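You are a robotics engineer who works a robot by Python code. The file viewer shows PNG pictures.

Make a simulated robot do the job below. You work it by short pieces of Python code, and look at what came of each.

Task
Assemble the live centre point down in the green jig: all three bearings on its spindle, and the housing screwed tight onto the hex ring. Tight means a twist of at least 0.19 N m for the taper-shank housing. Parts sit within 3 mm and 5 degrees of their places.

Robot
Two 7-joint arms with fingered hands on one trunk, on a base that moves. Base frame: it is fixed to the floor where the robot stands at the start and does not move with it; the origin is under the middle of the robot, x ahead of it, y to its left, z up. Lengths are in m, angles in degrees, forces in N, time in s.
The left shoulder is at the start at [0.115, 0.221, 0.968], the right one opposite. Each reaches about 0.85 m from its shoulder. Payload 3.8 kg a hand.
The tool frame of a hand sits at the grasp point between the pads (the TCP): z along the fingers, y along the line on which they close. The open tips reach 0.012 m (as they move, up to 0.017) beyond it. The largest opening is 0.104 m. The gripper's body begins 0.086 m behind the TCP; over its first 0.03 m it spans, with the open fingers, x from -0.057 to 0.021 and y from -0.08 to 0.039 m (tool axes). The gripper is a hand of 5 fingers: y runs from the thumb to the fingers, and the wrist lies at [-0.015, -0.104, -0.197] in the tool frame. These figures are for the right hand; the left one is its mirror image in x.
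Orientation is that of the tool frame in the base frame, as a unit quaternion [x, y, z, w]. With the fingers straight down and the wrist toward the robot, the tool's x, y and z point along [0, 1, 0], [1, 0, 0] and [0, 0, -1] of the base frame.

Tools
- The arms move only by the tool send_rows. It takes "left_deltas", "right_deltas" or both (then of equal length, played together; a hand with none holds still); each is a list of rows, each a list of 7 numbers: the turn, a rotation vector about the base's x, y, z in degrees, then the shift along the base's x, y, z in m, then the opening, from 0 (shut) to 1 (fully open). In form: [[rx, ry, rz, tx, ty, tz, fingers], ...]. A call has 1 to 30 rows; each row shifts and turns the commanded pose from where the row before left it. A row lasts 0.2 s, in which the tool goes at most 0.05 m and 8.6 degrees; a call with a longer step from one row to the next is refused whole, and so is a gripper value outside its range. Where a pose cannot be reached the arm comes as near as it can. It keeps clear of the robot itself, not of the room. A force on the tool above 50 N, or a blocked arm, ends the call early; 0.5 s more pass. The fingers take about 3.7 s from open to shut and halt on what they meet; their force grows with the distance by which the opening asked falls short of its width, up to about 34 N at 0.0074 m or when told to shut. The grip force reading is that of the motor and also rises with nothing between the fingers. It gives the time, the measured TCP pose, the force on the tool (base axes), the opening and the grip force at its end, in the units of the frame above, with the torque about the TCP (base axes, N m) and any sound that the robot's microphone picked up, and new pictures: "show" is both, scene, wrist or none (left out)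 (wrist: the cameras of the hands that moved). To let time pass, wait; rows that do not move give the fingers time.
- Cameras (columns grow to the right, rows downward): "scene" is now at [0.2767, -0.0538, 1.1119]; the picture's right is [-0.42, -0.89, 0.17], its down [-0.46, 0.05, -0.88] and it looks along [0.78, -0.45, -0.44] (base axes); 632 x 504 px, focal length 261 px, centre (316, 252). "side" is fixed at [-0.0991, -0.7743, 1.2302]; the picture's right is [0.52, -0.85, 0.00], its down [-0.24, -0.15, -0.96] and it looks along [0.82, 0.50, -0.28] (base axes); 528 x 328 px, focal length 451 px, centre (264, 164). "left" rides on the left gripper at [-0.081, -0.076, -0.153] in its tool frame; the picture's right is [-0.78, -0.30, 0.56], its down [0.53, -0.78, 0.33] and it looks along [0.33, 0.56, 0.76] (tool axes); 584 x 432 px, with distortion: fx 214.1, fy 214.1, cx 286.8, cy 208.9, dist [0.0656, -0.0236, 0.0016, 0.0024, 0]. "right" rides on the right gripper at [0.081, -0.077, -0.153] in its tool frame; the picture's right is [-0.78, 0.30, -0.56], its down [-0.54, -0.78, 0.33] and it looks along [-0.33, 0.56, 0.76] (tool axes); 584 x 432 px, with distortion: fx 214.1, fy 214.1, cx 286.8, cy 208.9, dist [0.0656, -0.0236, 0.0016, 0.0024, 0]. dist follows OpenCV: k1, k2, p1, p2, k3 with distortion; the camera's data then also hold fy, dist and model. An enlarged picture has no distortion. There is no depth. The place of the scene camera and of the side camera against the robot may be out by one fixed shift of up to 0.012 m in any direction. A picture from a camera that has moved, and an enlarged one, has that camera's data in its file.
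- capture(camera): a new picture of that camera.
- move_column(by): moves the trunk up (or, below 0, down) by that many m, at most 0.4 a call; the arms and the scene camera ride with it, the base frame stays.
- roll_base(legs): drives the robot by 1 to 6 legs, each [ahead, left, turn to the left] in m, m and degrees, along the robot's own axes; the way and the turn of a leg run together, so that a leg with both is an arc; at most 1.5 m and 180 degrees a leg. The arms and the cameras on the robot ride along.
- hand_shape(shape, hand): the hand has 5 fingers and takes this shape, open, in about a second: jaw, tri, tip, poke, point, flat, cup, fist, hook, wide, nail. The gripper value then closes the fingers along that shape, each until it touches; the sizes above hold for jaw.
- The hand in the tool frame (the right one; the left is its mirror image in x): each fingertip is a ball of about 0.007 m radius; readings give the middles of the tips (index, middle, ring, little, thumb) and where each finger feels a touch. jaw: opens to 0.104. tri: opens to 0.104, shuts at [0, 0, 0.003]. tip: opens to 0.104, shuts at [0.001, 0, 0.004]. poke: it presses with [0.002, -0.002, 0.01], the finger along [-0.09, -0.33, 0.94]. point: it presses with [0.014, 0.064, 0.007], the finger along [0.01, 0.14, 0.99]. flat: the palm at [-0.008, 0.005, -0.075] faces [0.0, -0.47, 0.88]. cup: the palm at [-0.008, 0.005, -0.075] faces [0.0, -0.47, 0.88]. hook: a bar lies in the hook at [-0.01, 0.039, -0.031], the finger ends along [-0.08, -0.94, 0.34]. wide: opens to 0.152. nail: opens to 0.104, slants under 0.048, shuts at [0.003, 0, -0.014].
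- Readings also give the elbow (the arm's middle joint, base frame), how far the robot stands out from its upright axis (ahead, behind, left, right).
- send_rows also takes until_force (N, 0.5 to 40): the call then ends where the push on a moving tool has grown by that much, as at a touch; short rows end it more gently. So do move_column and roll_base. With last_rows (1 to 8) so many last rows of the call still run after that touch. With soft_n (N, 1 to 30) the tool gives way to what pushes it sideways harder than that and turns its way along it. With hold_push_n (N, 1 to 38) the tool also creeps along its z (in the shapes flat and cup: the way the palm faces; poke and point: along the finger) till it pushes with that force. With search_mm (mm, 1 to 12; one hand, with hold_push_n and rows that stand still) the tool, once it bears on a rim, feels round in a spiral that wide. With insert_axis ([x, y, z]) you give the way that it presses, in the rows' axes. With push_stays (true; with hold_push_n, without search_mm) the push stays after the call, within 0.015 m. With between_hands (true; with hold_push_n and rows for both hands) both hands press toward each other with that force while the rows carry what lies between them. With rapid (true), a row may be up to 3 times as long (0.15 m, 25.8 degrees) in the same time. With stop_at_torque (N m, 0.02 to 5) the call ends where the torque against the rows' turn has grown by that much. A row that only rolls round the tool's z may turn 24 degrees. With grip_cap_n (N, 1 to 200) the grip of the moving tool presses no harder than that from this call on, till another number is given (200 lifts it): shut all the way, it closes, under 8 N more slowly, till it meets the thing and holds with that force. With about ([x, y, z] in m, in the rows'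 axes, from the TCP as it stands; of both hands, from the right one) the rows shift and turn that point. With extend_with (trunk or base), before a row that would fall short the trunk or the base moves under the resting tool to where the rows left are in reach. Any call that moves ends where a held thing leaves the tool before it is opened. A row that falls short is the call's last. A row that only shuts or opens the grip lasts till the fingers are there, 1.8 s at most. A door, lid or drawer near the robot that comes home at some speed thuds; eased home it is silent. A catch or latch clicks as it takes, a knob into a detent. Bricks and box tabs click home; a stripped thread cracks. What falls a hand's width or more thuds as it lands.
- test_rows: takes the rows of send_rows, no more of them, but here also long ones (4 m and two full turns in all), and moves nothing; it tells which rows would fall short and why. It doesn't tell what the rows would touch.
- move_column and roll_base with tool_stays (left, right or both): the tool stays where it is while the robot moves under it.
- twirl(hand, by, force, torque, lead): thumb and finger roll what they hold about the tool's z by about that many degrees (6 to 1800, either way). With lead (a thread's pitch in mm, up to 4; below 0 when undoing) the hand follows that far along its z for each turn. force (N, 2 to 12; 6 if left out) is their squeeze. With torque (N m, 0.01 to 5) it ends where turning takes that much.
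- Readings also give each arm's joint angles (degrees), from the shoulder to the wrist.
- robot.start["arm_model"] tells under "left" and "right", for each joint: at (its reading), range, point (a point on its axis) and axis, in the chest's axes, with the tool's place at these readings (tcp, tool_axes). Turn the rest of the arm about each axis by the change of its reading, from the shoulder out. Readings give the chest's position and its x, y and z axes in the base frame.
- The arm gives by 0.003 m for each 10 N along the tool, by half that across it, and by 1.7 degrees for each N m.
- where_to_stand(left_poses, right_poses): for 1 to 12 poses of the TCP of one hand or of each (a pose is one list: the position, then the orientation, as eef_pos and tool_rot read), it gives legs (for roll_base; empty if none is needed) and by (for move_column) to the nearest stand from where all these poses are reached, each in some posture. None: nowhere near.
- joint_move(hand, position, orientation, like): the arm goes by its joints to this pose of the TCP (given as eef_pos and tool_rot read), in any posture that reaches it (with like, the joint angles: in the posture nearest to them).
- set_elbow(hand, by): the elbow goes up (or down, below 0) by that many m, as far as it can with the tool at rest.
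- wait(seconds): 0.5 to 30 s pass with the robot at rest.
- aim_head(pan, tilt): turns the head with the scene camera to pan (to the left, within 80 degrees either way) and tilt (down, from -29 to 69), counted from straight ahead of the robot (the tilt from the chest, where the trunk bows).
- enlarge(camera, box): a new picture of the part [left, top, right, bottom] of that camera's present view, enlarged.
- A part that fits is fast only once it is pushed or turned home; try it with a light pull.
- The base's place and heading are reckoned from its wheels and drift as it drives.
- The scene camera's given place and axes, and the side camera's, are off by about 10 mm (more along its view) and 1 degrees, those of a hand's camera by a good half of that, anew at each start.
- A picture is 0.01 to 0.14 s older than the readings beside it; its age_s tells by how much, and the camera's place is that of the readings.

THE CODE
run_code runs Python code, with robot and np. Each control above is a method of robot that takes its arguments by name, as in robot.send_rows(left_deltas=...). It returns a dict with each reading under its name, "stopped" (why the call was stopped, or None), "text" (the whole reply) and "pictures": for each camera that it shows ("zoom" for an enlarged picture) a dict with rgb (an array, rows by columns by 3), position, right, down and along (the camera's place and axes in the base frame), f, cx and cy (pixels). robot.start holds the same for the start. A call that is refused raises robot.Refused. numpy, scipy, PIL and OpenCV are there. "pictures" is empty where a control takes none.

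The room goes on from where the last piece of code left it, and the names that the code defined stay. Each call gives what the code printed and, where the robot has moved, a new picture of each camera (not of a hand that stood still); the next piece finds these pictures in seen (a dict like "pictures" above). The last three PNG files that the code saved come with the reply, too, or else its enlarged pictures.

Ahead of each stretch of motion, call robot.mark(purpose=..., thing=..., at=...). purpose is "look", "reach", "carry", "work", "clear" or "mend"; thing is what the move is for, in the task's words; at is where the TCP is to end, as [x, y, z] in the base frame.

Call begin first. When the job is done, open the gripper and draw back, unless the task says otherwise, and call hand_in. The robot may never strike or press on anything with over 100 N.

Request:
begin()

```text
The code runs in /workdir/runs/start0.
t: 0.0
left_eef_pos: [0.4922, -0.0711, 1.1473]
left_tool_rot: [0.707, 0.707, 0.0, -0.001]
left_force: [0.7, -0.4, 0.0]
left_wrist_torque: [0.04, 0.02, 0.0]
left_opening: 0.1035
left_gripper_force: 0.1
left_shape: jaw
left_fingertips: [[-0.0059, 0.0581, 0.002], [0.0104, 0.0585, 0.0033], [0.0279, 0.06, -0.0002], [0.0431, 0.0571, -0.0188], [-0.0002, -0.0585, 0.0021]]
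left_joint angles: [146.7, 1.7, -62.3, 70.3, 77.8, -115.2, 65.3]
left_elbow: [0.3457, 0.2049, 1.1484]
right_eef_pos: [0.371, -0.4304, 1.207]
right_tool_rot: [0.707, 0.707, 0.0, 0.0]
right_force: [0.1, -0.1, -0.7]
right_wrist_torque: [0.01, 0.02, -0.01]
right_opening: 0.1034
right_gripper_force: 0.1
right_shape: jaw
right_fingertips: [[0.0063, 0.0574, 0.0035], [-0.0108, 0.0589, 0.0039], [-0.0285, 0.0589, 0.0002], [-0.0429, 0.057, -0.0183], [-0.0002, -0.0592, 0.0018]]
right_joint angles: [37.6, 118.8, 40.2, 79.6, 114.8, -109.2, 9.0]
right_elbow: [0.0926, -0.4684, 1.1234]
trunk travel left (down, up): [-0.074, 0.383]
robot x, y, heading: [-0.0011, 0.0015, -0.1]
stands out: [0.568, 0.316, 0.294, 0.535]
chest position: [0.0772, 0.0003, 0.9817]
chest axes: [[0.9285, 0.0001, -0.3712], [0.0, 1.0, 0.0001], [0.3712, -0.0001, 0.9285]]
head pan, tilt: [-26.7, 6.6]
at 0 s; pictures: scene, right, left, side
```

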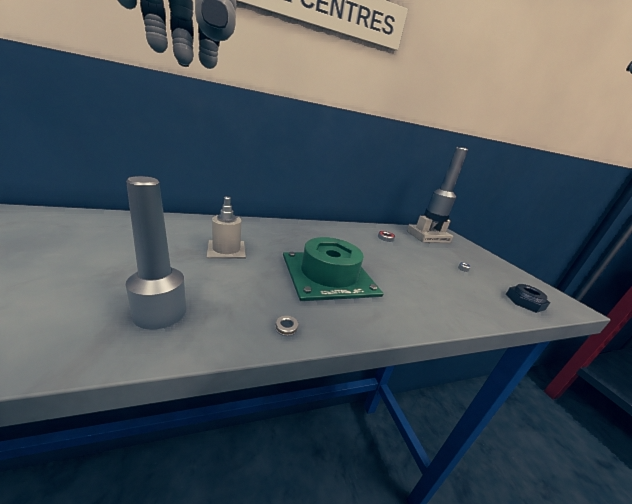

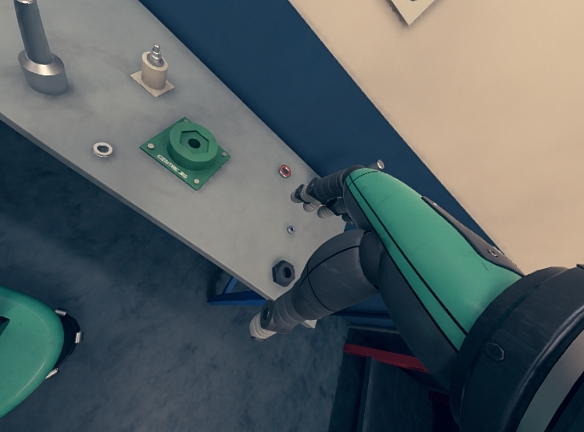

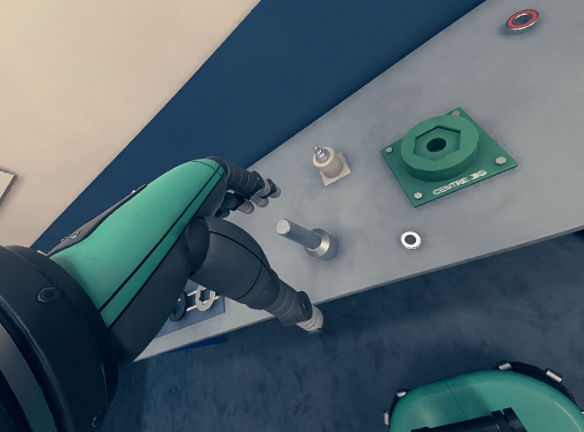

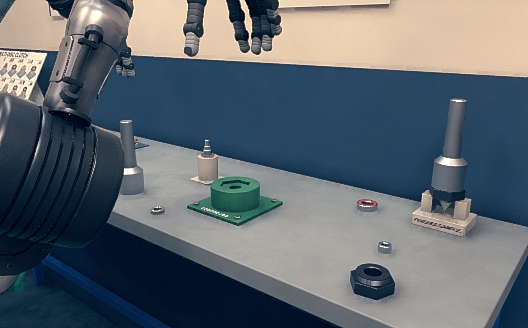

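```python
import numpy as np, cv2
from PIL import Image
print(robot.start.keys())
print(robot.start['text'])
for k,v in robot.start['pictures'].items():
    print(k, {a:b for a,b in v.items() if a!='rgb'})
print(robot.start['arm_model'])
Z={}
def zoom(cam,box,name=None):
    r=robot.enlarge(camera=cam,box=box)
    p=r['pictures']['zoom']
    if name:
        Z[name]=p
        Image.fromarray(p['rgb']).save(name+'.png')
    return p
p=zoom('scene',[190,185,270,265],'sc_spindle')
print({a:b for a,b in p.items() if a!='rgb'},p['rgb'].shape)
p=zoom('scene',[275,215,390,310],'sc_jig')
p=zoom('side',[385,90,515,245],'sd_sample')
```

```text
dict_keys(['stopped', 'text', 't', 'left_eef_pos', 'left_tool_rot', 'left_force', 'left_wrist_torque', 'left_opening', 'left_gripper_force', 'left_shape', 'left_fingertips', 'left_joint angles', 'left_elbow', 'right_eef_pos', 'right_tool_rot', 'right_force', 'right_wrist_torque', 'right_opening', 'right_gripper_force', 'right_shape', 'right_fingertips', 'right_joint angles', 'right_elbow', 'trunk travel left (down, up)', 'robot x, y, heading', 'stands out', 'chest position', 'chest axes', 'head pan, tilt', 'pictures', 'arm_model'])
t: 0.0
left_eef_pos: [0.4922, -0.0711, 1.1473]
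left_tool_rot: [0.707, 0.707, 0.0, -0.001]
left_force: [0.7, -0.4, 0.0]
left_wrist_torque: [0.04, 0.02, 0.0]
left_opening: 0.1035
left_gripper_force: 0.1
left_shape: jaw
left_fingertips: [[-0.0059, 0.0581, 0.002], [0.0104, 0.0585, 0.0033], [0.0279, 0.06, -0.0002], [0.0431, 0.0571, -0.0188], [-0.0002, -0.0585, 0.0021]]
left_joint angles: [146.7, 1.7, -62.3, 70.3, 77.8, -115.2, 65.3]
left_elbow: [0.3457, 0.2049, 1.1484]
right_eef_pos: [0.371, -0.4304, 1.207]
right_tool_rot: [0.707, 0.707, 0.0, 0.0]
right_force: [0.1, -0.1, -0.7]
right_wrist_torque: [0.01, 0.02, -0.01]
right_opening: 0.1034
right_gripper_force: 0.1
right_shape: jaw
right_fingertips: [[0.0063, 0.0574, 0.0035], [-0.0108, 0.0589, 0.0039], [-0.0285, 0.0589, 0.0002], [-0.0429, 0.057, -0.0183], [-0.0002, -0.0592, 0.0018]]
right_joint angles: [37.6, 118.8, 40.2, 79.6, 114.8, -109.2, 9.0]
right_elbow: [0.0926, -0.4684, 1.1234]
trunk travel left (down, up): [-0.074, 0.383]
robot x, y, heading: [-0.0011, 0.0015, -0.1]
stands out: [0.568, 0.316, 0.294, 0.535]
chest position: [0.0772, 0.0003, 0.9817]
chest axes: [[0.9285, 0.0001, -0.3712], [0.0, 1.0, 0.0001], [0.3712, -0.0001, 0.9285]]
head pan, tilt: [-26.7, 6.6]
scene {'position': array([ 0.2767, -0.0538,  1.1119]), 'right': array([-0.4177, -0.8931,  0.1669]), 'down': array([-0.4646,  0.0521, -0.884 ]), 'along': array([ 0.7808, -0.4468, -0.4367]), 'f': 261.1, 'cx': 316.0, 'cy': 252.0, 'age_s': 0.026}
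right {'position': array([ 0.294 , -0.3512,  1.3597]), 'right': array([ 0.2971, -0.7765,  0.5556]), 'down': array([-0.7766, -0.5351, -0.3326]), 'along': array([ 0.5556, -0.3327, -0.7621]), 'f': 214.1, 'cx': 286.8, 'cy': 208.9, 'fy': 214.1, 'dist': array([ 0.0656, -0.0236,  0.0016,  0.0024,  0.    ]), 'model': 'radial', 'age_s': 0.025}
left {'position': array([ 0.4148, -0.1525,  1.3001]), 'right': array([-0.2967, -0.776 , -0.5566]), 'down': array([-0.7774,  0.5347, -0.3311]), 'along': array([ 0.5545,  0.3345, -0.762 ]), 'f': 214.1, 'cx': 286.8, 'cy': 208.9, 'fy': 214.1, 'dist': array([ 0.0656, -0.0236,  0.0016,  0.0024,  0.    ]), 'model': 'radial', 'age_s': 0.041}
side {'position': array([-0.0991, -0.7743,  1.2302]), 'right': array([ 0.5222, -0.8528,  0.    ]), 'down': array([-0.2373, -0.1453, -0.9605]), 'along': array([ 0.8191,  0.5016, -0.2782]), 'f': 450.6, 'cx': 264.0, 'cy': 164.0, 'age_s': 0.049}
{'left': {'at': [146.71, 1.74, -62.26, 70.26, 77.84, -115.17, 65.32], 'range': [[-66.0, 170.0], [-23.0, 147.0], [-147.0, 147.0], [2.0, 144.0], [-164.0, 164.0], [-115.0, 115.0], [-172.0, 172.0]], 'point': [[0.0396, 0.1522, 0.0001], [0.0396, 0.2212, 0.0001], [0.0877, 0.2239, 0.0733], [0.1887, 0.2039, 0.2524], [0.1901, 0.1273, 0.33], [0.1528, -0.0561, 0.4513], [0.1999, -0.0561, 0.4227]], 'axis': [[0.0, -1.0, 0.0001], [-0.8361, 0.0001, 0.5486], [-0.5484, -0.0304, -0.8357], [0.7477, -0.4653, -0.4737], [0.1672, 0.8223, -0.5439], [-0.4708, -0.4181, -0.7769], [-0.8551, -0.0004, 0.5184]], 'slides': [False, False, False, False, False, False, False], 'tcp': [0.323, -0.071, 0.3068], 'tool_axes': [[-0.0007, 1.0, -0.0003], [0.9286, 0.0007, 0.371], [0.371, 0.0, -0.9286]]}, 'right': {'at': [37.58, 118.78, 40.22, 79.61, 114.84, -109.17, 9.0], 'range': [[-66.0, 170.0], [-23.0, 147.0], [-147.0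, 147.0], [2.0, 144.0], [-164.0, 164.0], [-115.0, 115.0], [-172.0, 172.0]], 'point': [[0.0396, -0.152, 0.0002], [0.0396, -0.221, 0.0002], [0.0139, -0.2978, 0.0336], [-0.0385, -0.4677, 0.1386], [-0.0272, -0.4794, 0.2465], [0.0179, -0.4464, 0.4624], [0.065, -0.4463, 0.4339]], 'axis': [[0.0, -1.0, 0.0001], [-0.7923, 0.0, -0.6102], [-0.2938, -0.8764, 0.3815], [-0.9199, 0.3677, 0.1362], [0.2024, 0.1478, 0.9681], [0.0817, -0.9876, 0.1337], [0.8553, 0.0006, -0.5181]], 'slides': [False, False, False, False, False, False, False], 'tcp': [0.1881, -0.4313, 0.318], 'tool_axes': [[-0.0007, 1.0, 0.0], [0.9285, 0.0006, 0.3713], [0.3713, 0.0003, -0.9285]]}}
{'position': array([ 0.2767, -0.0538,  1.1119]), 'right': array([-0.4177, -0.8931,  0.1669]), 'down': array([-0.4646,  0.0521, -0.884 ]), 'along': array([ 0.7808, -0.4468, -0.4367]), 'f': 1645.1, 'cx': 857.8, 'cy': 422.1, 'age_s': 0.026} (504, 632, 3)
at 0 s; pictures: sc_spindle.png, sc_jig.png, sd_sample.png
```

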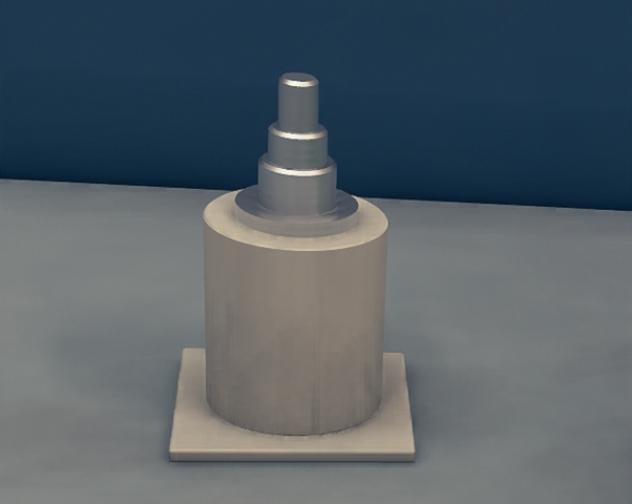

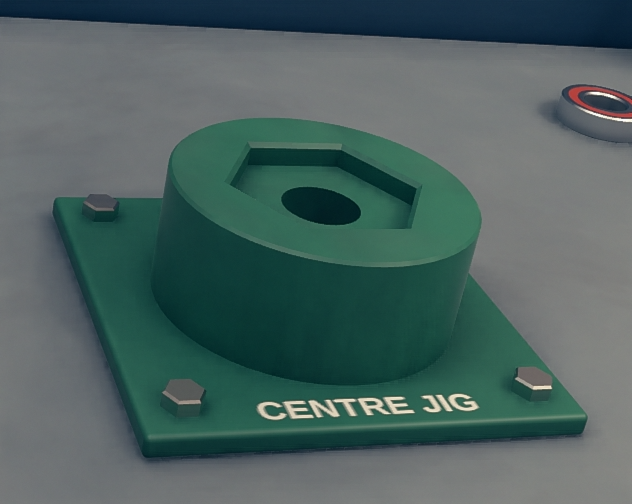

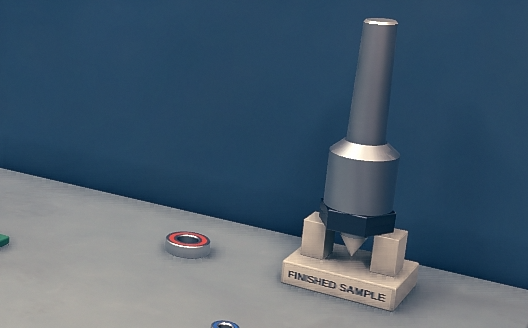

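```python
p=zoom('side',[335,255,415,305],'sd_ring')
p=zoom('scene',[495,272,560,322],'sc_ring')
p=zoom('right',[255,250,315,295],'r_ring')
```

```text
at 0 s; pictures: sd_ring.png, sc_ring.png, r_ring.png
```

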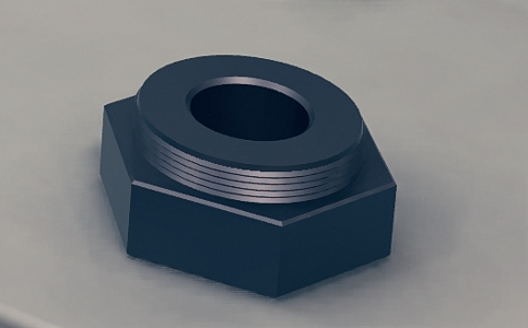

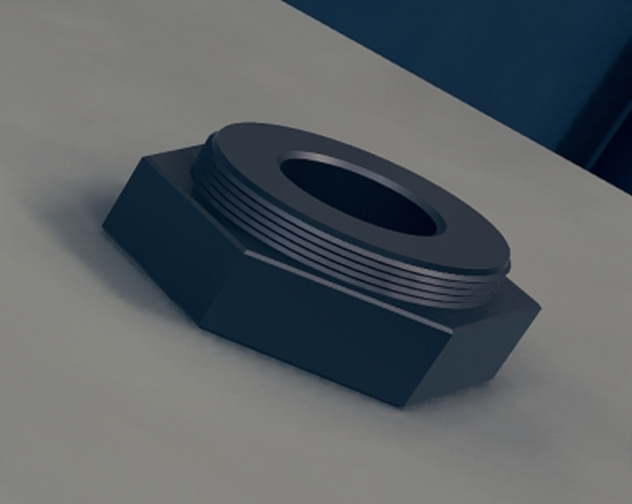

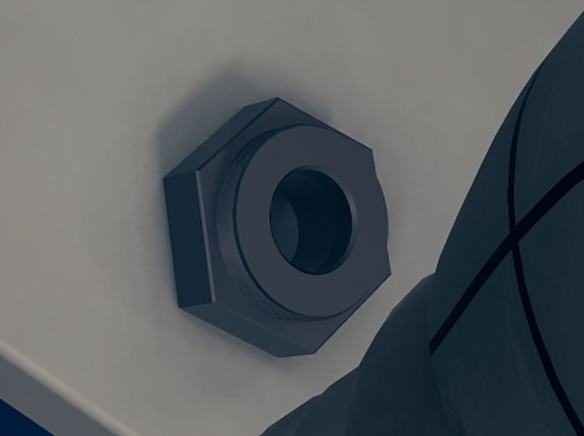

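```python
p=zoom('scene',[262,305,312,345],'sc_b2')
p=zoom('side',[330,190,420,260],'sd_b13')
p=zoom('scene',[90,165,230,335],'sc_housing')
```

```text
at 0 s; pictures: sc_b2.png, sd_b13.png, sc_housing.png
```

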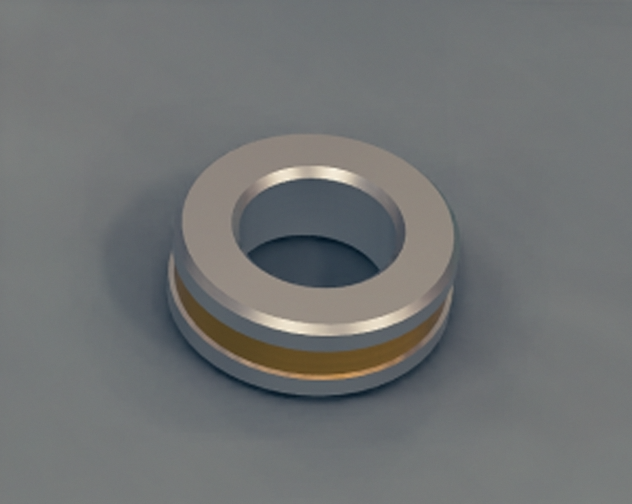

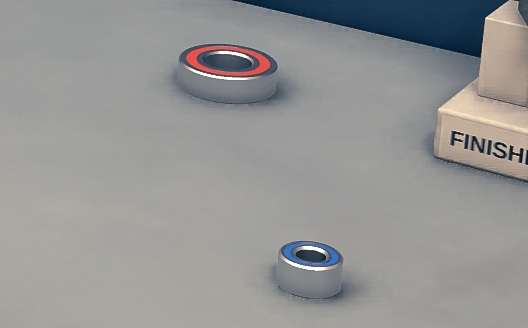

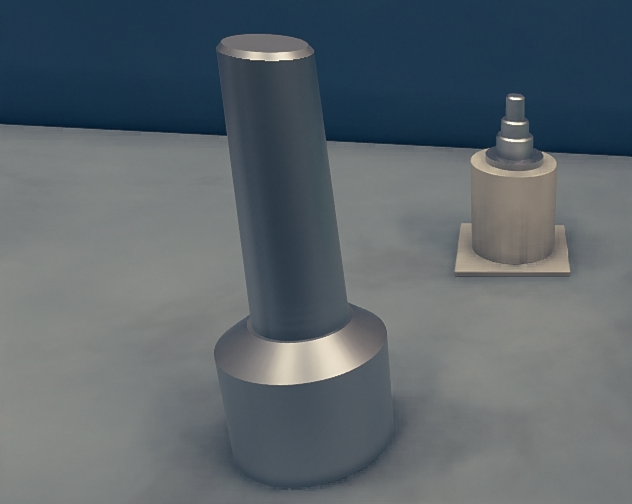

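```python
p=zoom('side',[0,30,120,130],'sd_poster')
p=zoom('left',[150,260,240,330],'l_other')
p=zoom('left',[375,95,525,215],'l_jig')
```

```text
at 0 s; pictures: sd_poster.png, l_other.png, l_jig.png
```

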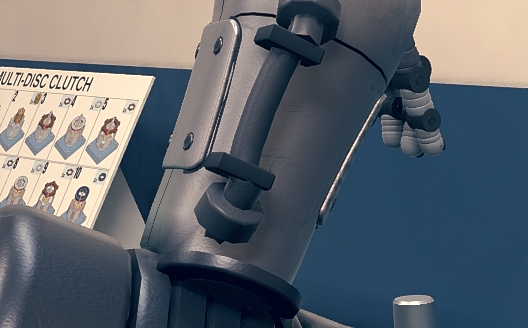

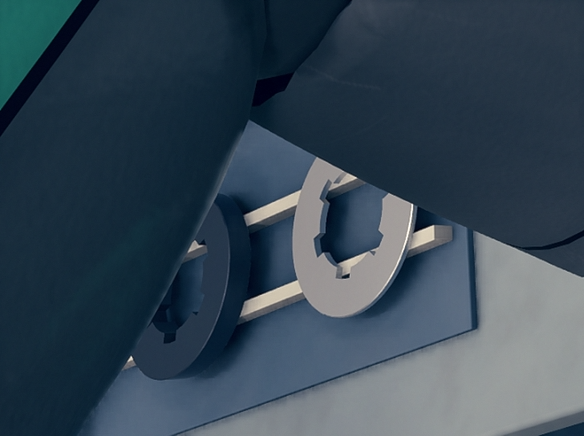

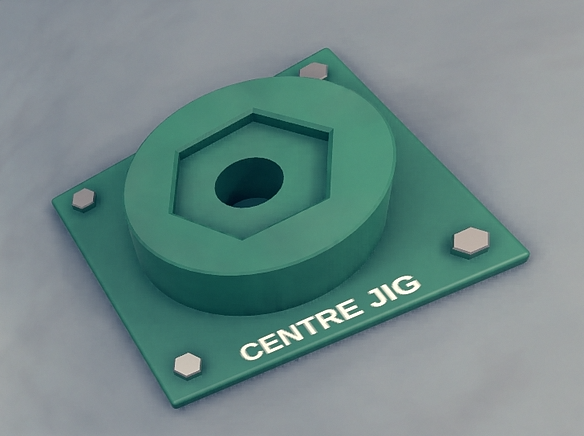

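```python
S0=robot.start['pictures']
def ray(p,u,v):
    if 'dist' in p and p['dist'] is not None:
        K=np.array([[p['f'],0,p['cx']],[0,p.get('fy',p['f']),p['cy']],[0,0,1]])
        x,y=cv2.undistortPointsIter(np.array([[[u,v]]],float),K,np.array(p['dist'],float),None,None,(3,100,1e-10))[0,0]
    else:
        x,y=(u-p['cx'])/p['f'],(v-p['cy'])/p['f']
    d=p['along']+x*p['right']+y*p['down']
    return np.array(p['position']),d/np.linalg.norm(d)
def tri(obs):
    A=np.zeros((3,3));b=np.zeros(3);rs=[]
    for p,u,v in obs:
        o,d=ray(p,u,v);M=np.eye(3)-np.outer(d,d);A+=M;b+=M@o;rs.append((o,M))
    X=np.linalg.solve(A,b)
    return X,[round(float(np.linalg.norm(M@(X-o))),4) for o,M in rs]
def onz(p,u,v,z):
    o,d=ray(p,u,v);return o+d*(z-o[2])/d[2]
np.set_printoptions(precision=4,suppress=True,linewidth=150)
sc,R_,L_,sd=S0['scene'],S0['right'],S0['left'],S0['side']
print('jig',tri([(sc,333,253),(R_,194,143),(L_,436,145),(sd,235,186)]))
print('b2',tri([(sc,287,323),(R_,102,149),(L_,411,240),(sd,157,208)]))
print('red',tri([(sc,386,234),(R_,285,171),(L_,522,19),(sd,367,202)]))
print('blue',tri([(sc,465,264),(R_,291,229),(sd,385,244)]))
print('ring',tri([(sc,531,292),(R_,287,273),(sd,373,271)]))
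print('spindle',tri([(sc,227,197),(R_,157,45),(L_,316,149),(sd,207,140)]))
print('housing',tri([(sc,143,180),(L_,283,226),(sd,126,121)]))
print('sample',tri([(sc,462,149),(R_,380,164),(sd,458,100)]))
p=zoom('right',[130,110,240,195],'r_jig')
p=zoom('side',[180,165,290,233],'sd_jig')
p=zoom('left',[295,135,365,190],'l_spindle')
```

```text
jig (array([ 0.6125, -0.2732,  0.9294]), [0.0085, 0.0003, 0.0077, 0.0042])
b2 (array([ 0.5064, -0.1601,  0.8936]), [0.0069, 0.0009, 0.0087, 0.0061])
red (array([ 0.7462, -0.5043,  0.8981]), [0.0096, 0.0023, 0.009, 0.0018])
blue (array([ 0.577 , -0.5902,  0.8979]), [0.0067, 0.0067, 0.0024])
ring (array([ 0.4576, -0.6097,  0.9096]), [0.0085, 0.0062, 0.0032])
spindle (array([ 0.719 , -0.1185,  0.9849]), [0.0061, 0.0012, 0.0035, 0.0043])
housing (array([ 0.5717, -0.0204,  1.0433]), [0.0068, 0.0075, 0.0082])
sample (array([ 0.7364, -0.6514,  1.118 ]), [0.007, 0.0079, 0.0034])
at 0 s; pictures: r_jig.png, sd_jig.png, l_spindle.png
```

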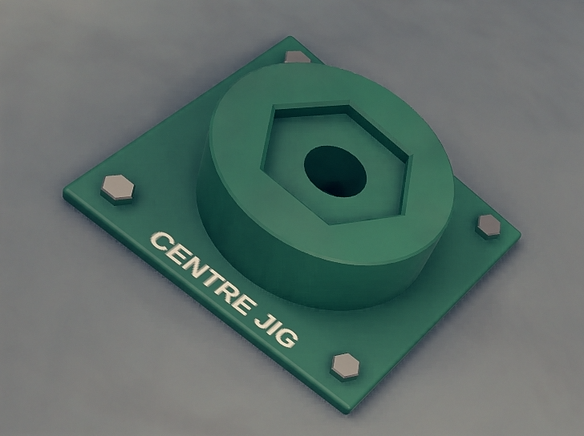

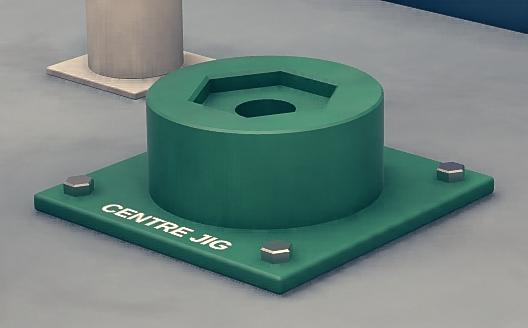

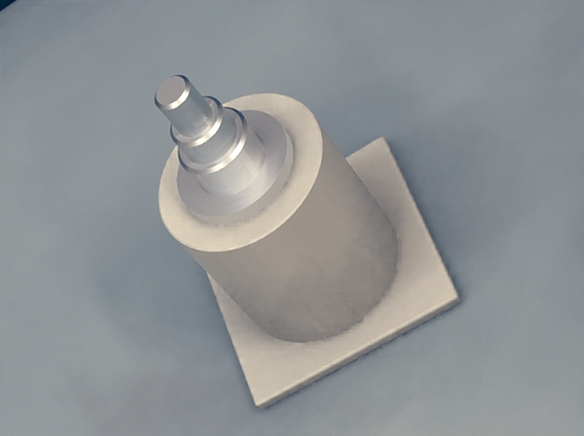

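```python
SZ={'scene':(632,504),'side':(528,328),'left':(584,432),'right':(584,432)}
def zc(cam,u,v,k=6,name=None):
    W,H=SZ[cam];w,h=W/k,H/k
    l=min(max(u-w/2,0),W-w);t=min(max(v-h/2,0),H-h)
    return zoom(cam,[int(round(l)),int(round(t)),int(round(l+w)),int(round(t+h))],name)
def mosaic(names,out,cols=2):
    ims=[Z[n]['rgb'] if isinstance(n,str) else n for n in names]
    rows=(len(ims)+cols-1)//cols
    M=np.zeros((rows*500+4,cols*700,3),np.uint8)
    for i,im in enumerate(ims):
        r,c=divmod(i,cols);M[r*500:r*500+im.shape[0],c*700:c*700+im.shape[1]]=im
    Image.fromarray(M).save(out+'.png')
zc('right',102,149,6,'r_b2');zc('right',288,200,5,'r_b13');zc('right',153,70,6,'r_spindle')
```

```text
at 0 s; pictures: r_b2.png, r_b13.png, r_spindle.png
```

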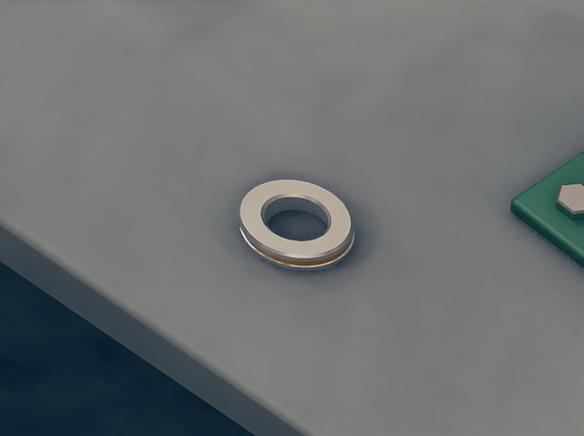

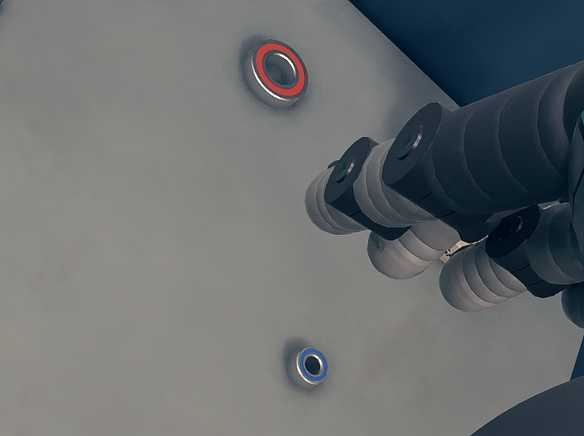

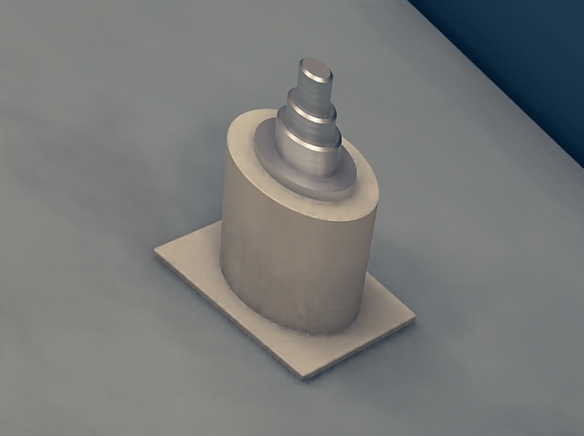

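```python
zc('left',411,240,6,'l_b2');zc('left',522,25,6,'l_red');zc('left',305,240,6,'l_housing')
```

```text
at 0 s; pictures: l_b2.png, l_red.png, l_housing.png
```

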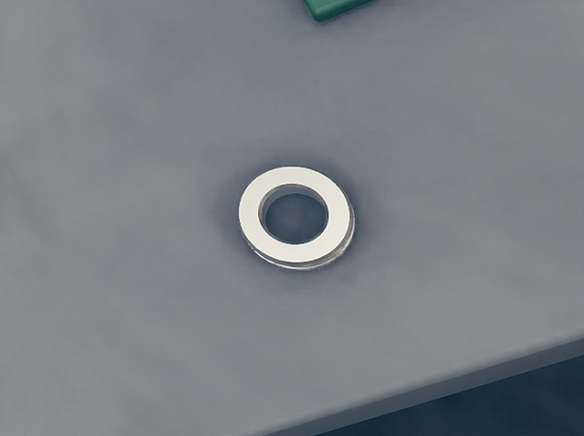

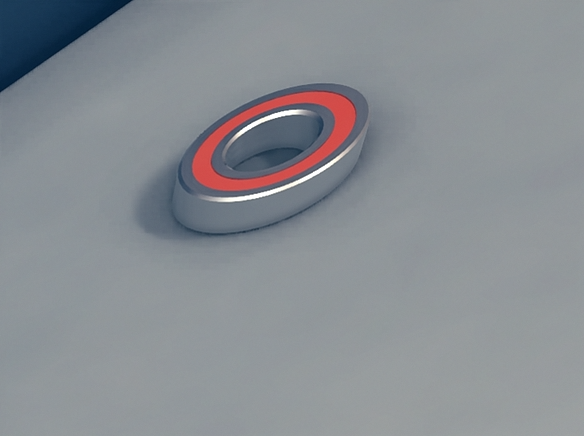

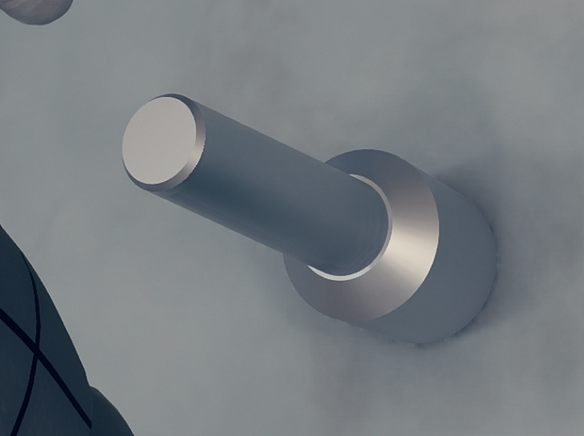

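```python
zc('scene',425,245,5.5,'sc_b13');zc('scene',455,170,6,'sc_sampletop');zc('scene',185,40,5,'sc_lfingers')
```

```text
at 0 s; pictures: sc_b13.png, sc_sampletop.png, sc_lfingers.png
```

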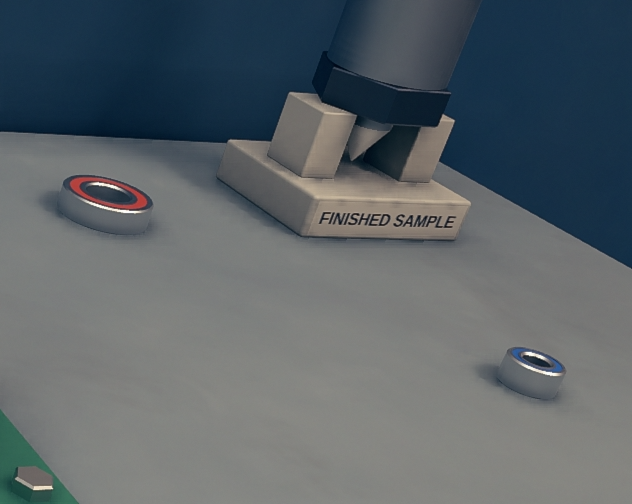

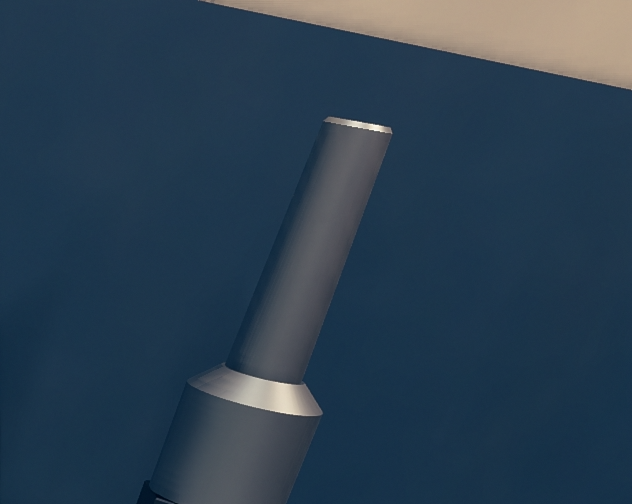

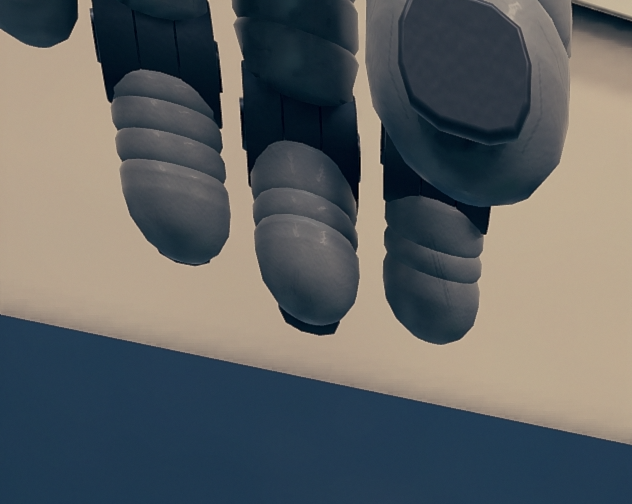

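```python
zc('side',207,160,6,'sd_spindle');zc('side',145,195,6,'sd_b2');zc('side',232,35,4.5,'sd_rfingers')
```

```text
at 0 s; pictures: sd_spindle.png, sd_b2.png, sd_rfingers.png
```

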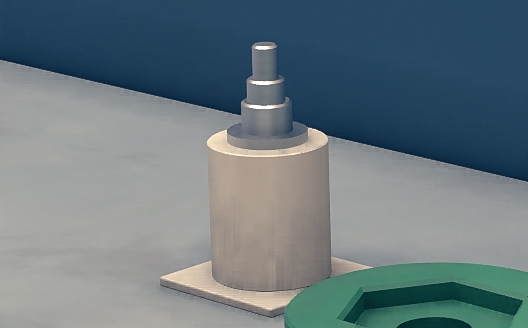

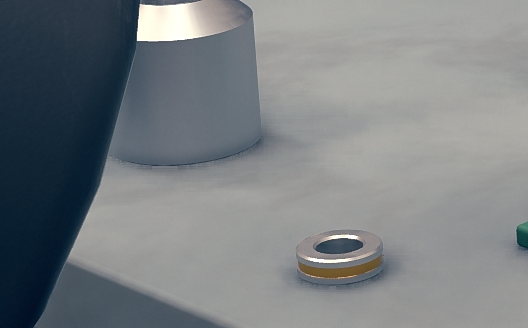

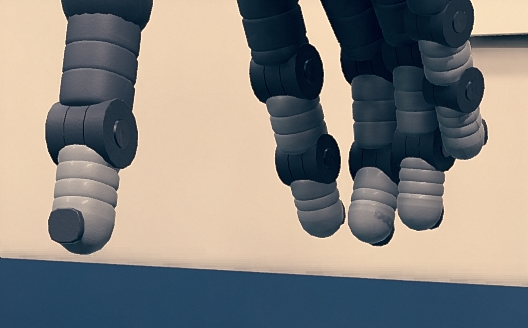

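```python
from scipy.optimize import least_squares
from scipy.spatial.transform import Rotation as Ro
def camof(n): return {'sc':'scene','sd':'side','l':'left','r':'right'}[n.split('_')[0]]
def Rof(p):
    M=np.array([p['right'],p['down'],p['along']],float).T
    U,_,Vt=np.linalg.svd(M);return U@Vt
CAL={c:np.zeros(6) for c in SZ}
def cpose(p,c,cal=None):
    e=(cal or CAL)[c];R=Rof(p)
    return np.array(p['position'])+R@e[:3],R@Ro.from_rotvec(e[3:]).as_matrix()
def proj(n,X,cal=None):
    p=Z[n];o,R=cpose(p,camof(n),cal);Y=(np.atleast_2d(X)-o)@R
    return np.stack([p['cx']+p['f']*Y[:,0]/Y[:,2],p['cy']+p['f']*Y[:,1]/Y[:,2]],1)
def cray(n,u,v):
    p=Z[n];o,R=cpose(p,camof(n));d=R@np.array([(u-p['cx'])/p['f'],(v-p['cy'])/p['f'],1]);return o,d/np.linalg.norm(d)
def cz(n,u,v,z):
    o,d=cray(n,u,v);return o+d*(z-o[2])/d[2]
def ctri(obs):
    A=np.zeros((3,3));b=np.zeros(3);rs=[]
    for n,u,v in obs:
        o,d=cray(n,u,v);M=np.eye(3)-np.outer(d,d);A+=M;b+=M@o;rs.append((o,M))
    X=np.linalg.solve(A,b)
    return X,[round(float(np.linalg.norm(M@(X-o))),4) for o,M in rs]
OBS={
'FL':[('sc_jig',183,391),('l_jig',187,364),('r_jig',118,186),('sd_jig',78,181)],
'FR':[('sc_jig',533,377),('l_jig',471,239),('r_jig',345,365),('sd_jig',276,246)],
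'BL':[('sc_jig',100,201),('l_jig',83,197)],
'BR':[('l_jig',314,71),('r_jig',489,224),('sd_jig',451,167)],
'h0':[('sc_jig',226,183),('l_jig',171,214),('r_jig',273,104),('sd_jig',206,75)],
'h1':[('sc_jig',247,142),('l_jig',175,151),('r_jig',350,100),('sd_jig',280,68)],
'h2':[('sc_jig',343,143),('l_jig',254,108),('r_jig',413,155),('sd_jig',338,86)],
'h3':[('sc_jig',423,185),('l_jig',334,129),('r_jig',405,214)],
'h4':[('sc_jig',413,229),('l_jig',331,198),('r_jig',329,225)],
'h5':[('l_jig',243,240),('r_jig',260,168),('sd_jig',188,100)],
'b2':[('sc_b2',318,225),('r_b2',295,217),('l_b2',294,214),('sd_b2',339,243)],
'red':[('sc_b13',107,192),('r_b13',280,69),('l_red',274,141),('sd_b13',227,60)],
'blue':[('sc_b13',535,360),('r_b13',312,366),('sd_b13',311,254)],
'ring':[('sc_ring',361,194),('r_ring',311,220),('sd_ring',250,109)],
'spin':[('sc_spindle',298,77),('r_spindle',316,68),('l_spindle',171,90),('sd_spindle',264,44)],
'hous':[('sc_housing',265,44),('l_housing',159,139),('sd_poster',413,298)],
'samp':[('sc_sampletop',358,121),('sd_sample',380,20)],
'sp1':[('sc_spindle',170,453),('r_spindle',154,250),('l_spindle',256,405),('sd_spindle',160,278)],
'sp2':[('sc_spindle',414,454),('r_spindle',303,376),('l_spindle',458,298),('sd_spindle',272,310)],
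}
def tipsw(r,h):
    return np.array(r[h+'_eef_pos'])+Ro.from_quat(r[h+'_tool_rot']).apply(np.array(r[h+'_fingertips']))
tl,tr=tipsw(robot.start,'left'),tipsw(robot.start,'right')
KNOWN=[('sc_lfingers',432,297,tl[0]),('sc_lfingers',308,275,tl[1]),('sc_lfingers',178,215,tl[2]),
('sd_rfingers',83,224,tr[4]),('sd_rfingers',321,215,tr[0]),('sd_rfingers',371,221,tr[1]),('sd_rfingers',421,208,tr[2]),('sd_rfingers',463,139,tr[3])]
for n,u,v,X in KNOWN: print(n,u,v,proj(n,X))
print(proj('r_b13',tr))
def bundle(sig=1.3,ksig=0.0015,extra=None):
    names=list(OBS);cams=list(SZ)
    x0=np.concatenate([CAL[c] for c in cams]+[ctri(OBS[k])[0] for k in names])
    def f(x):
        cal={c:x[6*i:6*i+6] for i,c in enumerate(cams)};P=dict(zip(names,x[24:].reshape(-1,3)));r=[]
        for k in names:
            for n,u,v in OBS[k]: r+=list((proj(n,P[k],cal)[0]-[u,v])/sig)
        for n,u,v,X in KNOWN:
            d=np.linalg.norm(X-Z[n]['position']);r+=list((proj(n,X,cal)[0]-[u,v])*d/Z[n]['f']/ksig)
        for c in cams:
            s=(0.008,0.012) if c in('scene','side') else (0.0035,0.006)
            r+=list(cal[c][:3]/s[0])+list(cal[c][3:]/s[1])
        for g in (['FL','FR','BL','BR'],['h%d'%i for i in range(6)],['sp1','sp2']):
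            z=np.array([P[k][2] for k in g]);r+=list((z-z.mean())/0.0002)
        if extra: r+=extra(P)
        return np.array(r)
    s=least_squares(f,x0,x_scale=0.001)
    cov=np.linalg.inv(s.jac.T@s.jac);sd_=np.sqrt(np.diag(cov))
    for i,c in enumerate(cams): CAL[c]=s.x[6*i:6*i+6];print(c,CAL[c][:3]*1e3,np.degrees(CAL[c][3:]))
    P=dict(zip(names,s.x[24:].reshape(-1,3)))
    for i,k in enumerate(names): print(k,P[k],sd_[24+3*i:27+3*i]*1e3,[round(float(np.linalg.norm(proj(n,P[k])[0]-[u,v])),1) for n,u,v in OBS[k]])
    print('cost',2*s.cost,len(s.fun)-len(s.x))
    return P
P=bundle()
for n,u,v,X in KNOWN: print(n,u,v,proj(n,X))
print(proj('r_b13',tr))
```

```text
sc_lfingers 432 297 [[422.1819 276.0047]]
sc_lfingers 308 275 [[309.0081 256.5048]]
sc_lfingers 178 215 [[176.5115 195.0778]]
sd_rfingers 83 224 [[100.3207 251.482 ]]
sd_rfingers 321 215 [[331.2247 240.8723]]
sd_rfingers 371 221 [[381.2815 243.3376]]
sd_rfingers 421 208 [[431.7417 231.9005]]
sd_rfingers 463 139 [[471.2904 167.3762]]
[[334.9688 196.2338]
 [398.5528 237.3731]
 [472.1479 276.8862]
 [585.0538 292.6316]
 [153.6385 825.6881]]
scene [ 0.9141 -6.3057  5.711 ] [-0.0938 -1.0522  0.0262]
side [ 0.3927  4.2254 10.0797] [-0.0153  0.2827 -0.1001]
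left [0.9048 6.6243 1.4088] [0.0872 0.0174 0.2293]
right [ 1.4799  0.517  -0.0428] [-0.0086 -0.1382  0.2169]
FL [ 0.5691 -0.2102  0.8937] [2.0122 0.9143 1.2651] [0.2, 0.6, 0.3, 0.5]
FR [ 0.5546 -0.3214  0.8938] [1.8892 1.1568 1.2656] [0.3, 1.3, 0.8, 0.4]
BL [ 0.6809 -0.2247  0.8938] [2.2989 1.1407 1.2848] [0.2, 0.2]
BR [ 0.6658 -0.3361  0.8938] [2.0348 1.3371 1.2861] [0.9, 0.8, 0.1]
h0 [ 0.6211 -0.2399  0.931 ] [1.9524 1.0002 1.1688] [0.5, 0.7, 1.5, 0.7]
h1 [ 0.6482 -0.2599  0.9309] [1.9699 1.0883 1.177 ] [0.3, 0.7, 0.9, 1.3]
h2 [ 0.6434 -0.2937  0.9309] [1.9187 1.1641 1.1778] [1.8, 0.8, 0.9, 3.7]
h3 [ 0.6128 -0.3067  0.931 ] [1.8862 1.184  1.1766] [1.0, 0.6, 1.4]
h4 [ 0.5858 -0.2865  0.931 ] [1.8746 1.088  1.1712] [1.2, 0.6, 1.0]
h5 [ 0.5906 -0.2528  0.931 ] [1.9094 1.0139 1.1711] [0.3, 0.3, 0.2]
b2 [ 0.5108 -0.1593  0.8904] [2.0852 0.8035 1.2465] [0.5, 1.4, 0.4, 0.6]
red [ 0.7517 -0.5051  0.8927] [2.0679 1.9477 1.7138] [0.9, 0.5, 0.7, 0.4]
blue [ 0.5868 -0.5918  0.8919] [2.02   1.9399 1.6172] [0.7, 1.4, 0.5]
ring [ 0.4654 -0.6102  0.906 ] [2.0812 1.8538 1.4986] [0.3, 0.5, 0.3]
spin [ 0.7279 -0.1161  0.9805] [2.3191 0.9528 1.1945] [0.3, 0.6, 0.1, 0.3]
hous [ 0.5734 -0.0201  1.0413] [2.2623 0.7433 0.9054] [0.2, 0.3, 0.6]
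samp [ 0.7496 -0.6531  1.1146] [2.132  2.5266 1.541 ] [0.1, 0.1]
sp1 [ 0.7011 -0.0805  0.8845] [2.4784 0.9681 1.4817] [0.7, 0.7, 0.9, 0.8]
sp2 [ 0.6928 -0.1432  0.8844] [2.3209 0.976  1.4716] [0.7, 0.8, 1.1, 1.6]
cost 44.054267445357034 101
sc_lfingers 432 297 [[428.1467 293.3286]]
sc_lfingers 308 275 [[312.8517 275.4484]]
sc_lfingers 178 215 [[177.8481 215.212 ]]
sd_rfingers 83 224 [[ 83.31   223.5035]]
sd_rfingers 321 215 [[319.579  217.7603]]
sd_rfingers 371 221 [[370.4624 220.1509]]
sd_rfingers 421 208 [[421.7839 208.2914]]
sd_rfingers 463 139 [[462.1158 142.1958]]
[[329.961  193.348 ]
 [393.9332 234.3156]
 [467.8063 273.5866]
 [580.5293 288.7981]
 [148.0575 822.0489]]
at 0 s; pictures: none, as the robot has not moved
```

```python
def side_rz(n,u,v,c):
    o,d=cray(n,u,v);t=((np.array(c[:2])-o[:2])@d[:2])/(d[:2]@d[:2]);X=o+t*d
    return round(float(np.linalg.norm(X[:2]-c[:2]))*1e3,2),round(float(X[2]),4)
def front_z(n,u,v,c,r):
    o,d=cray(n,u,v);q=o[:2]-np.array(c[:2]);a=d[:2]@d[:2];b=q@d[:2];t=(-b-np.sqrt(max(b*b-a*(q@q-r*r),0)))/a
    return round(float(o[2]+t*d[2]),4)
print('spindle')
for uv in [(252,48),(277,48),(247,82),(285,82),(241,104),(292,103),(227,131),(308,130),(207,142),(328,139)]: print(uv,side_rz('sd_spindle',*uv,P['spin']))
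for uv in [(278,82),(319,82),(268,131),(328,132),(258,164),(337,166),(235,203),(358,205),(203,218),(389,222)]: print(uv,side_rz('sc_spindle',*uv,P['spin']))
print('housing')
for uv in [(216,49),(315,48),(248,322),(352,312),(214,352),(387,335),(231,447),(394,425)]: print(uv,side_rz('sc_housing',*uv,P['hous']))
print('ring')
for uv in [(136,104),(364,122),(185,104),(315,115),(190,108),(311,118)]: print(uv,side_rz('sd_ring',*uv,P['ring']))
print('b2')
for uv in [(173,235),(462,245),(231,222),(405,232),(240,230),(396,238)]: print(uv,side_rz('sc_b2',*uv,P['b2']))
print('red')
for uv in [(178,60),(278,64),(203,60),(253,62)]: print(uv,side_rz('sd_b13',*uv,P['red']))
print('blue')
for uv in [(278,254),(343,258),(296,255),(326,256)]: print(uv,side_rz('sd_b13',*uv,P['blue']))
print('sample')
for uv in [(363,22),(398,23),(346,139),(387,143),(329,149),(400,155),(325,202),(395,208),(352,256)]: print(uv,side_rz('sd_sample',*uv,P['samp']))
# ring hex corners
rc={'a':[('sc_ring',143,158),('r_ring',277,98),('sd_ring',104,105)],
'b':[('sc_ring',245,254),('r_ring',196,171),('sd_ring',132,183)],
'c':[('sc_ring',452,335),('r_ring',212,304),('sd_ring',281,224)],
'd':[('sc_ring',541,307),('r_ring',313,354),('sd_ring',397,184)],
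'a0':[('sc_ring',103,226),('sd_ring',100,174)],
'b0':[('sc_ring',200,327),('r_ring',164,178),('sd_ring',127,255)],
'c0':[('sc_ring',403,407),('r_ring',179,308),('sd_ring',276,297)],
}
for k,o in rc.items():
    X,e=ctri(o);d=X-P['ring'];print(k,X,e,np.hypot(*d[:2]),np.degrees(np.arctan2(d[1],d[0])))
J=np.mean([P['h%d'%i] for i in range(6)],0);print('J',J,np.mean([P[k] for k in ['FL','FR','BL','BR']],0))
for i in range(6):
    d=P['h%d'%i]-J;print(np.hypot(*d[:2]),np.degrees(np.arctan2(d[1],d[0])))
print('bore',ctri([('sc_jig',321,206),('l_jig',249,182),('r_jig',335,171),('sd_jig',266,108)]))
for o in [[('sc_jig',248,166),('l_jig',181,171),('r_jig',347,114),('sd_jig',280,85)],[('sc_jig',341,166),('l_jig',255,126),('r_jig',406,168)],[('sc_jig',251,148),('l_jig',179,154),('r_jig',349,105),('sd_jig',279,72)]]:
    X,e=ctri(o);d=X-J;print(X,e,np.hypot(*d[:2]))
print(side_rz('sc_jig',281,203,J),side_rz('sc_jig',361,209,J))
```

```text
spindle
(252, 48) (4.62, 0.979)
(277, 48) (5.17, 0.9788)
(247, 82) (7.04, 0.9653)
(285, 82) (7.89, 0.9649)
(241, 104) (9.69, 0.9564)
(292, 103) (10.4, 0.9562)
(227, 131) (15.58, 0.9456)
(308, 130) (16.41, 0.945)
(207, 142) (23.61, 0.9414)
(328, 139) (24.24, 0.9411)
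(278, 82) (5.01, 0.9789)
(319, 82) (5.25, 0.9797)
(268, 131) (7.49, 0.9653)
(328, 132) (7.73, 0.966)
(258, 164) (10.01, 0.9559)
(337, 166) (10.21, 0.9566)
(235, 203) (15.88, 0.9446)
(358, 205) (15.94, 0.9458)
(203, 218) (23.99, 0.9402)
(389, 222) (24.32, 0.9415)
housing
(216, 49) (12.93, 1.0394)
(315, 48) (13.51, 1.0405)
(248, 322) (16.52, 0.941)
(352, 312) (16.56, 0.9395)
(214, 352) (27.88, 0.9315)
(387, 335) (27.89, 0.9278)
(231, 447) (28.39, 0.888)
(394, 425) (27.91, 0.8825)
ring
(136, 104) (23.53, 0.9042)
(364, 122) (23.31, 0.907)
(185, 104) (13.37, 0.9054)
(315, 115) (13.35, 0.9068)
(190, 108) (12.28, 0.9046)
(311, 118) (12.6, 0.906)
b2
(173, 235) (13.91, 0.8876)
(462, 245) (14.17, 0.8909)
(231, 222) (8.48, 0.8897)
(405, 232) (8.46, 0.8911)
(240, 230) (7.51, 0.8888)
(396, 238) (7.68, 0.8902)
red
(178, 60) (20.73, 0.8911)
(278, 64) (21.56, 0.8932)
(203, 60) (10.1, 0.8919)
(253, 62) (11.05, 0.893)
blue
(278, 254) (11.11, 0.8906)
(343, 258) (10.81, 0.8922)
(296, 255) (5.0, 0.891)
(326, 256) (5.09, 0.892)
sample
(363, 22) (12.66, 1.1121)
(398, 23) (13.72, 1.1129)
(346, 139) (15.17, 1.0121)
(387, 143) (17.09, 1.0122)
(329, 149) (27.78, 1.002)
(400, 155) (28.2, 1.0032)
(325, 202) (26.19, 0.954)
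(395, 208) (29.82, 0.9564)
(352, 256) (0.83, 0.9074)
a [ 0.4848 -0.5821  0.8996] [0.0042, 0.0111, 0.0141] 0.03412132518288293 55.46636306601995
b [ 0.4669 -0.5863  0.8876] [0.0064, 0.003, 0.0066] 0.023969508035520407 86.45938180547958
c [ 0.4458 -0.6143  0.8866] [0.0033, 0.012, 0.0105] 0.020018182472349644 -168.10060021856597
d [ 0.4444 -0.6375  0.8972] [0.0047, 0.0099, 0.0139] 0.0344767106944115 -127.50715823224442
a0 [ 0.4812 -0.5758  0.8812] [0.0089, 0.0089] 0.03778614948034794 65.31464581054684
b0 [ 0.467  -0.5865  0.8702] [0.0065, 0.0033, 0.0071] 0.0236896965160059 86.17826257149171
c0 [ 0.446  -0.6145  0.8695] [0.0034, 0.012, 0.0104] 0.019864868818762236 -167.54702329051213
J [ 0.617  -0.2732  0.931 ] [ 0.6176 -0.2731  0.8938]
0.03354117340886721 82.99502328711841
0.033939330182392646 23.153286152436486
0.03338512779889588 -37.740149096955705
0.03370672672412516 -97.14131602496379
0.033868507999119356 -157.00842383230935
0.033351828776075204 142.1314969354902
bore (array([ 0.6173, -0.2732,  0.9231]), [0.0003, 0.0001, 0.0003, 0.0004])
[ 0.6455 -0.2603  0.9227] [0.0007, 0.0035, 0.0019, 0.001] 0.03134348236050756
[ 0.6411 -0.2931  0.9232] [0.0009, 0.0016, 0.0011] 0.031199286091552026
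[ 0.6466 -0.2606  0.9294] [0.0003, 0.0003, 0.0004, 0.0004] 0.03216501541152658
(12.73, 0.9212) (12.45, 0.925)
at 0 s; pictures: none, as the robot has not moved
```

```python
for n,pts in {'sc_ring':[(143,158),(245,254),(452,335),(541,307)],'r_ring':[(277,98),(196,171),(212,304),(313,354),(391,274),(373,150)],'sd_ring':[(104,105),(132,183),(281,224),(397,184)]}.items():
    for uv in pts:
        d=cz(n,*uv,0.8975)-P['ring'];print(n,uv,round(np.hypot(*d[:2])*1e3,1),round(np.degrees(np.arctan2(d[1],d[0])),1),round(np.degrees(np.arctan2(d[1],d[0]))%60,1))
for o in [[('sc_ring',245,254),('r_ring',277,98),('sd_ring',104,105)],[('sc_ring',452,335),('r_ring',196,171),('sd_ring',132,183)],[('sc_ring',541,307),('r_ring',212,304),('sd_ring',281,224)],
 [('sc_ring',245,254),('r_ring',196,171),('sd_ring',104,105)],[('sc_ring',452,335),('r_ring',212,304),('sd_ring',132,183)],[('sc_ring',541,307),('r_ring',313,354),('sd_ring',281,224)],
 [('sc_ring',200,327),('r_ring',164,178),('sd_ring',100,174)],[('sc_ring',403,407),('r_ring',179,308),('sd_ring',127,255)]]:
    X,e=ctri(o);d=X-P['ring'];print(X,e,np.hypot(*d[:2]),np.degrees(np.arctan2(d[1],d[0])))
RD=Ro.from_matrix(np.array([[0,1,0],[1,0,0],[0,0,-1]]).T)
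def Ryaw(a): return Ro.from_euler('z',a,degrees=True)*RD
def pose(p,R): return list(map(float,p))+list(map(float,R.as_quat()))
for nm,p in [('ring',[0.4654,-0.6102,0.895]),('jig',[0.617,-0.273,0.94]),('red',[0.7517,-0.505,0.89]),('blue',[0.587,-0.592,0.89]),('b2',[0.511,-0.159,0.89]),('spin',[0.728,-0.116,0.97]),('hous',[0.573,-0.02,1.03]),('jigtop',[0.617,-0.273,1.15])]:
    for a in (-30,0,30,60):
        r=robot.where_to_stand(right_poses=[pose(p,Ryaw(a))]);print(nm,a,r['text'].replace('\n',' | '))
```

```text
sc_ring (143, 158) 31.8 31.5 31.5
sc_ring (245, 254) 31.6 91.0 31.0
sc_ring (452, 335) 31.8 150.3 30.3
sc_ring (541, 307) 31.5 -148.3 31.7
r_ring (277, 98) 31.7 30.0 30.0
r_ring (196, 171) 31.0 90.3 30.3
r_ring (212, 304) 31.4 151.8 31.8
r_ring (313, 354) 31.7 -148.1 31.9
r_ring (391, 274) 32.3 -88.1 31.9
r_ring (373, 150) 32.7 -29.9 30.1
sd_ring (104, 105) 31.9 89.9 29.9
sd_ring (132, 183) 31.4 150.5 30.5
sd_ring (281, 224) 30.8 -149.2 30.8
sd_ring (397, 184) 31.6 -88.0 32.0
[ 0.4752 -0.5833  0.8992] [0.0093, 0.0168, 0.0095] 0.028571910677494195 69.92116619899429
[ 0.4506 -0.5879  0.8952] [0.0145, 0.0171, 0.0057] 0.026769925494734618 123.52908492808393
[ 0.4402 -0.6145  0.8943] [0.0084, 0.0155, 0.0108] 0.025636740886407255 -170.2350408078092
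[ 0.465  -0.5787  0.8978] [0.0003, 0.0004, 0.0003] 0.03151979518145087 90.83996497245236
[ 0.4378 -0.595   0.8975] [0.0003, 0.0003, 0.0002] 0.03150128020802034 151.16008962576316
[ 0.4384 -0.6263  0.8979] [0.0002, 0.0003, 0.0002] 0.03146885099144472 -149.10684366664776
[ 0.4651 -0.5788  0.881 ] [0.0004, 0.0006, 0.0004] 0.03135089311486794 90.5247844491865
[ 0.4379 -0.5951  0.8809] [0.0001, 0.0004, 0.0004] 0.03135544829434482 151.2601218494342
ring -30 legs: [] | by: 0.0
ring 0 legs: [] | by: 0.0
ring 30 legs: [[0.0, -0.075, 0.0]] | by: 0.0
ring 60 legs: [[0.075, -0.075, 0.0]] | by: 0.0
jig -30 legs: [] | by: 0.0
jig 0 legs: [] | by: 0.0
jig 30 legs: [] | by: 0.0
jig 60 legs: [[0.075, 0.0, 0.0]] | by: 0.0
red -30 legs: [[0.15, 0.0, 0.0]] | by: 0.0
red 0 legs: [[0.15, 0.0, 0.0]] | by: 0.0
red 30 legs: [[0.15, -0.075, 0.0]] | by: 0.0
red 60 legs: [[0.225, -0.075, 0.0]] | by: 0.0
blue -30 legs: [[0.0, -0.075, 0.0]] | by: 0.0
blue 0 legs: [[0.0, -0.075, 0.0]] | by: 0.0
blue 30 legs: [[0.075, -0.075, 0.0]] | by: 0.0
blue 60 legs: [[0.075, -0.15, 0.0]] | by: 0.0
b2 -30 legs: [] | by: 0.0
b2 0 legs: [] | by: 0.0
b2 30 legs: [] | by: 0.0
b2 60 legs: [] | by: 0.0
spin -30 legs: [[0.075, 0.075, 0.0]] | by: 0.0
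spin 0 legs: [[0.075, 0.0, 0.0]] | by: 0.0
spin 30 legs: [[0.075, 0.0, 0.0]] | by: 0.0
spin 60 legs: [[0.15, 0.0, 0.0]] | by: 0.0
hous -30 legs: [] | by: 0.1
hous 0 legs: [] | by: 0.1
hous 30 legs: [] | by: 0.1
hous 60 legs: [] | by: 0.1
jigtop -30 legs: [[0.075, 0.0, 0.0]] | by: 0.0
jigtop 0 legs: [[0.075, -0.075, 0.0]] | by: 0.0
jigtop 30 legs: [[0.075, 0.0, 0.0]] | by: 0.1
jigtop 60 legs: [[0.15, -0.075, 0.0]] | by: 0.0
at 0 s; pictures: scene, side
```

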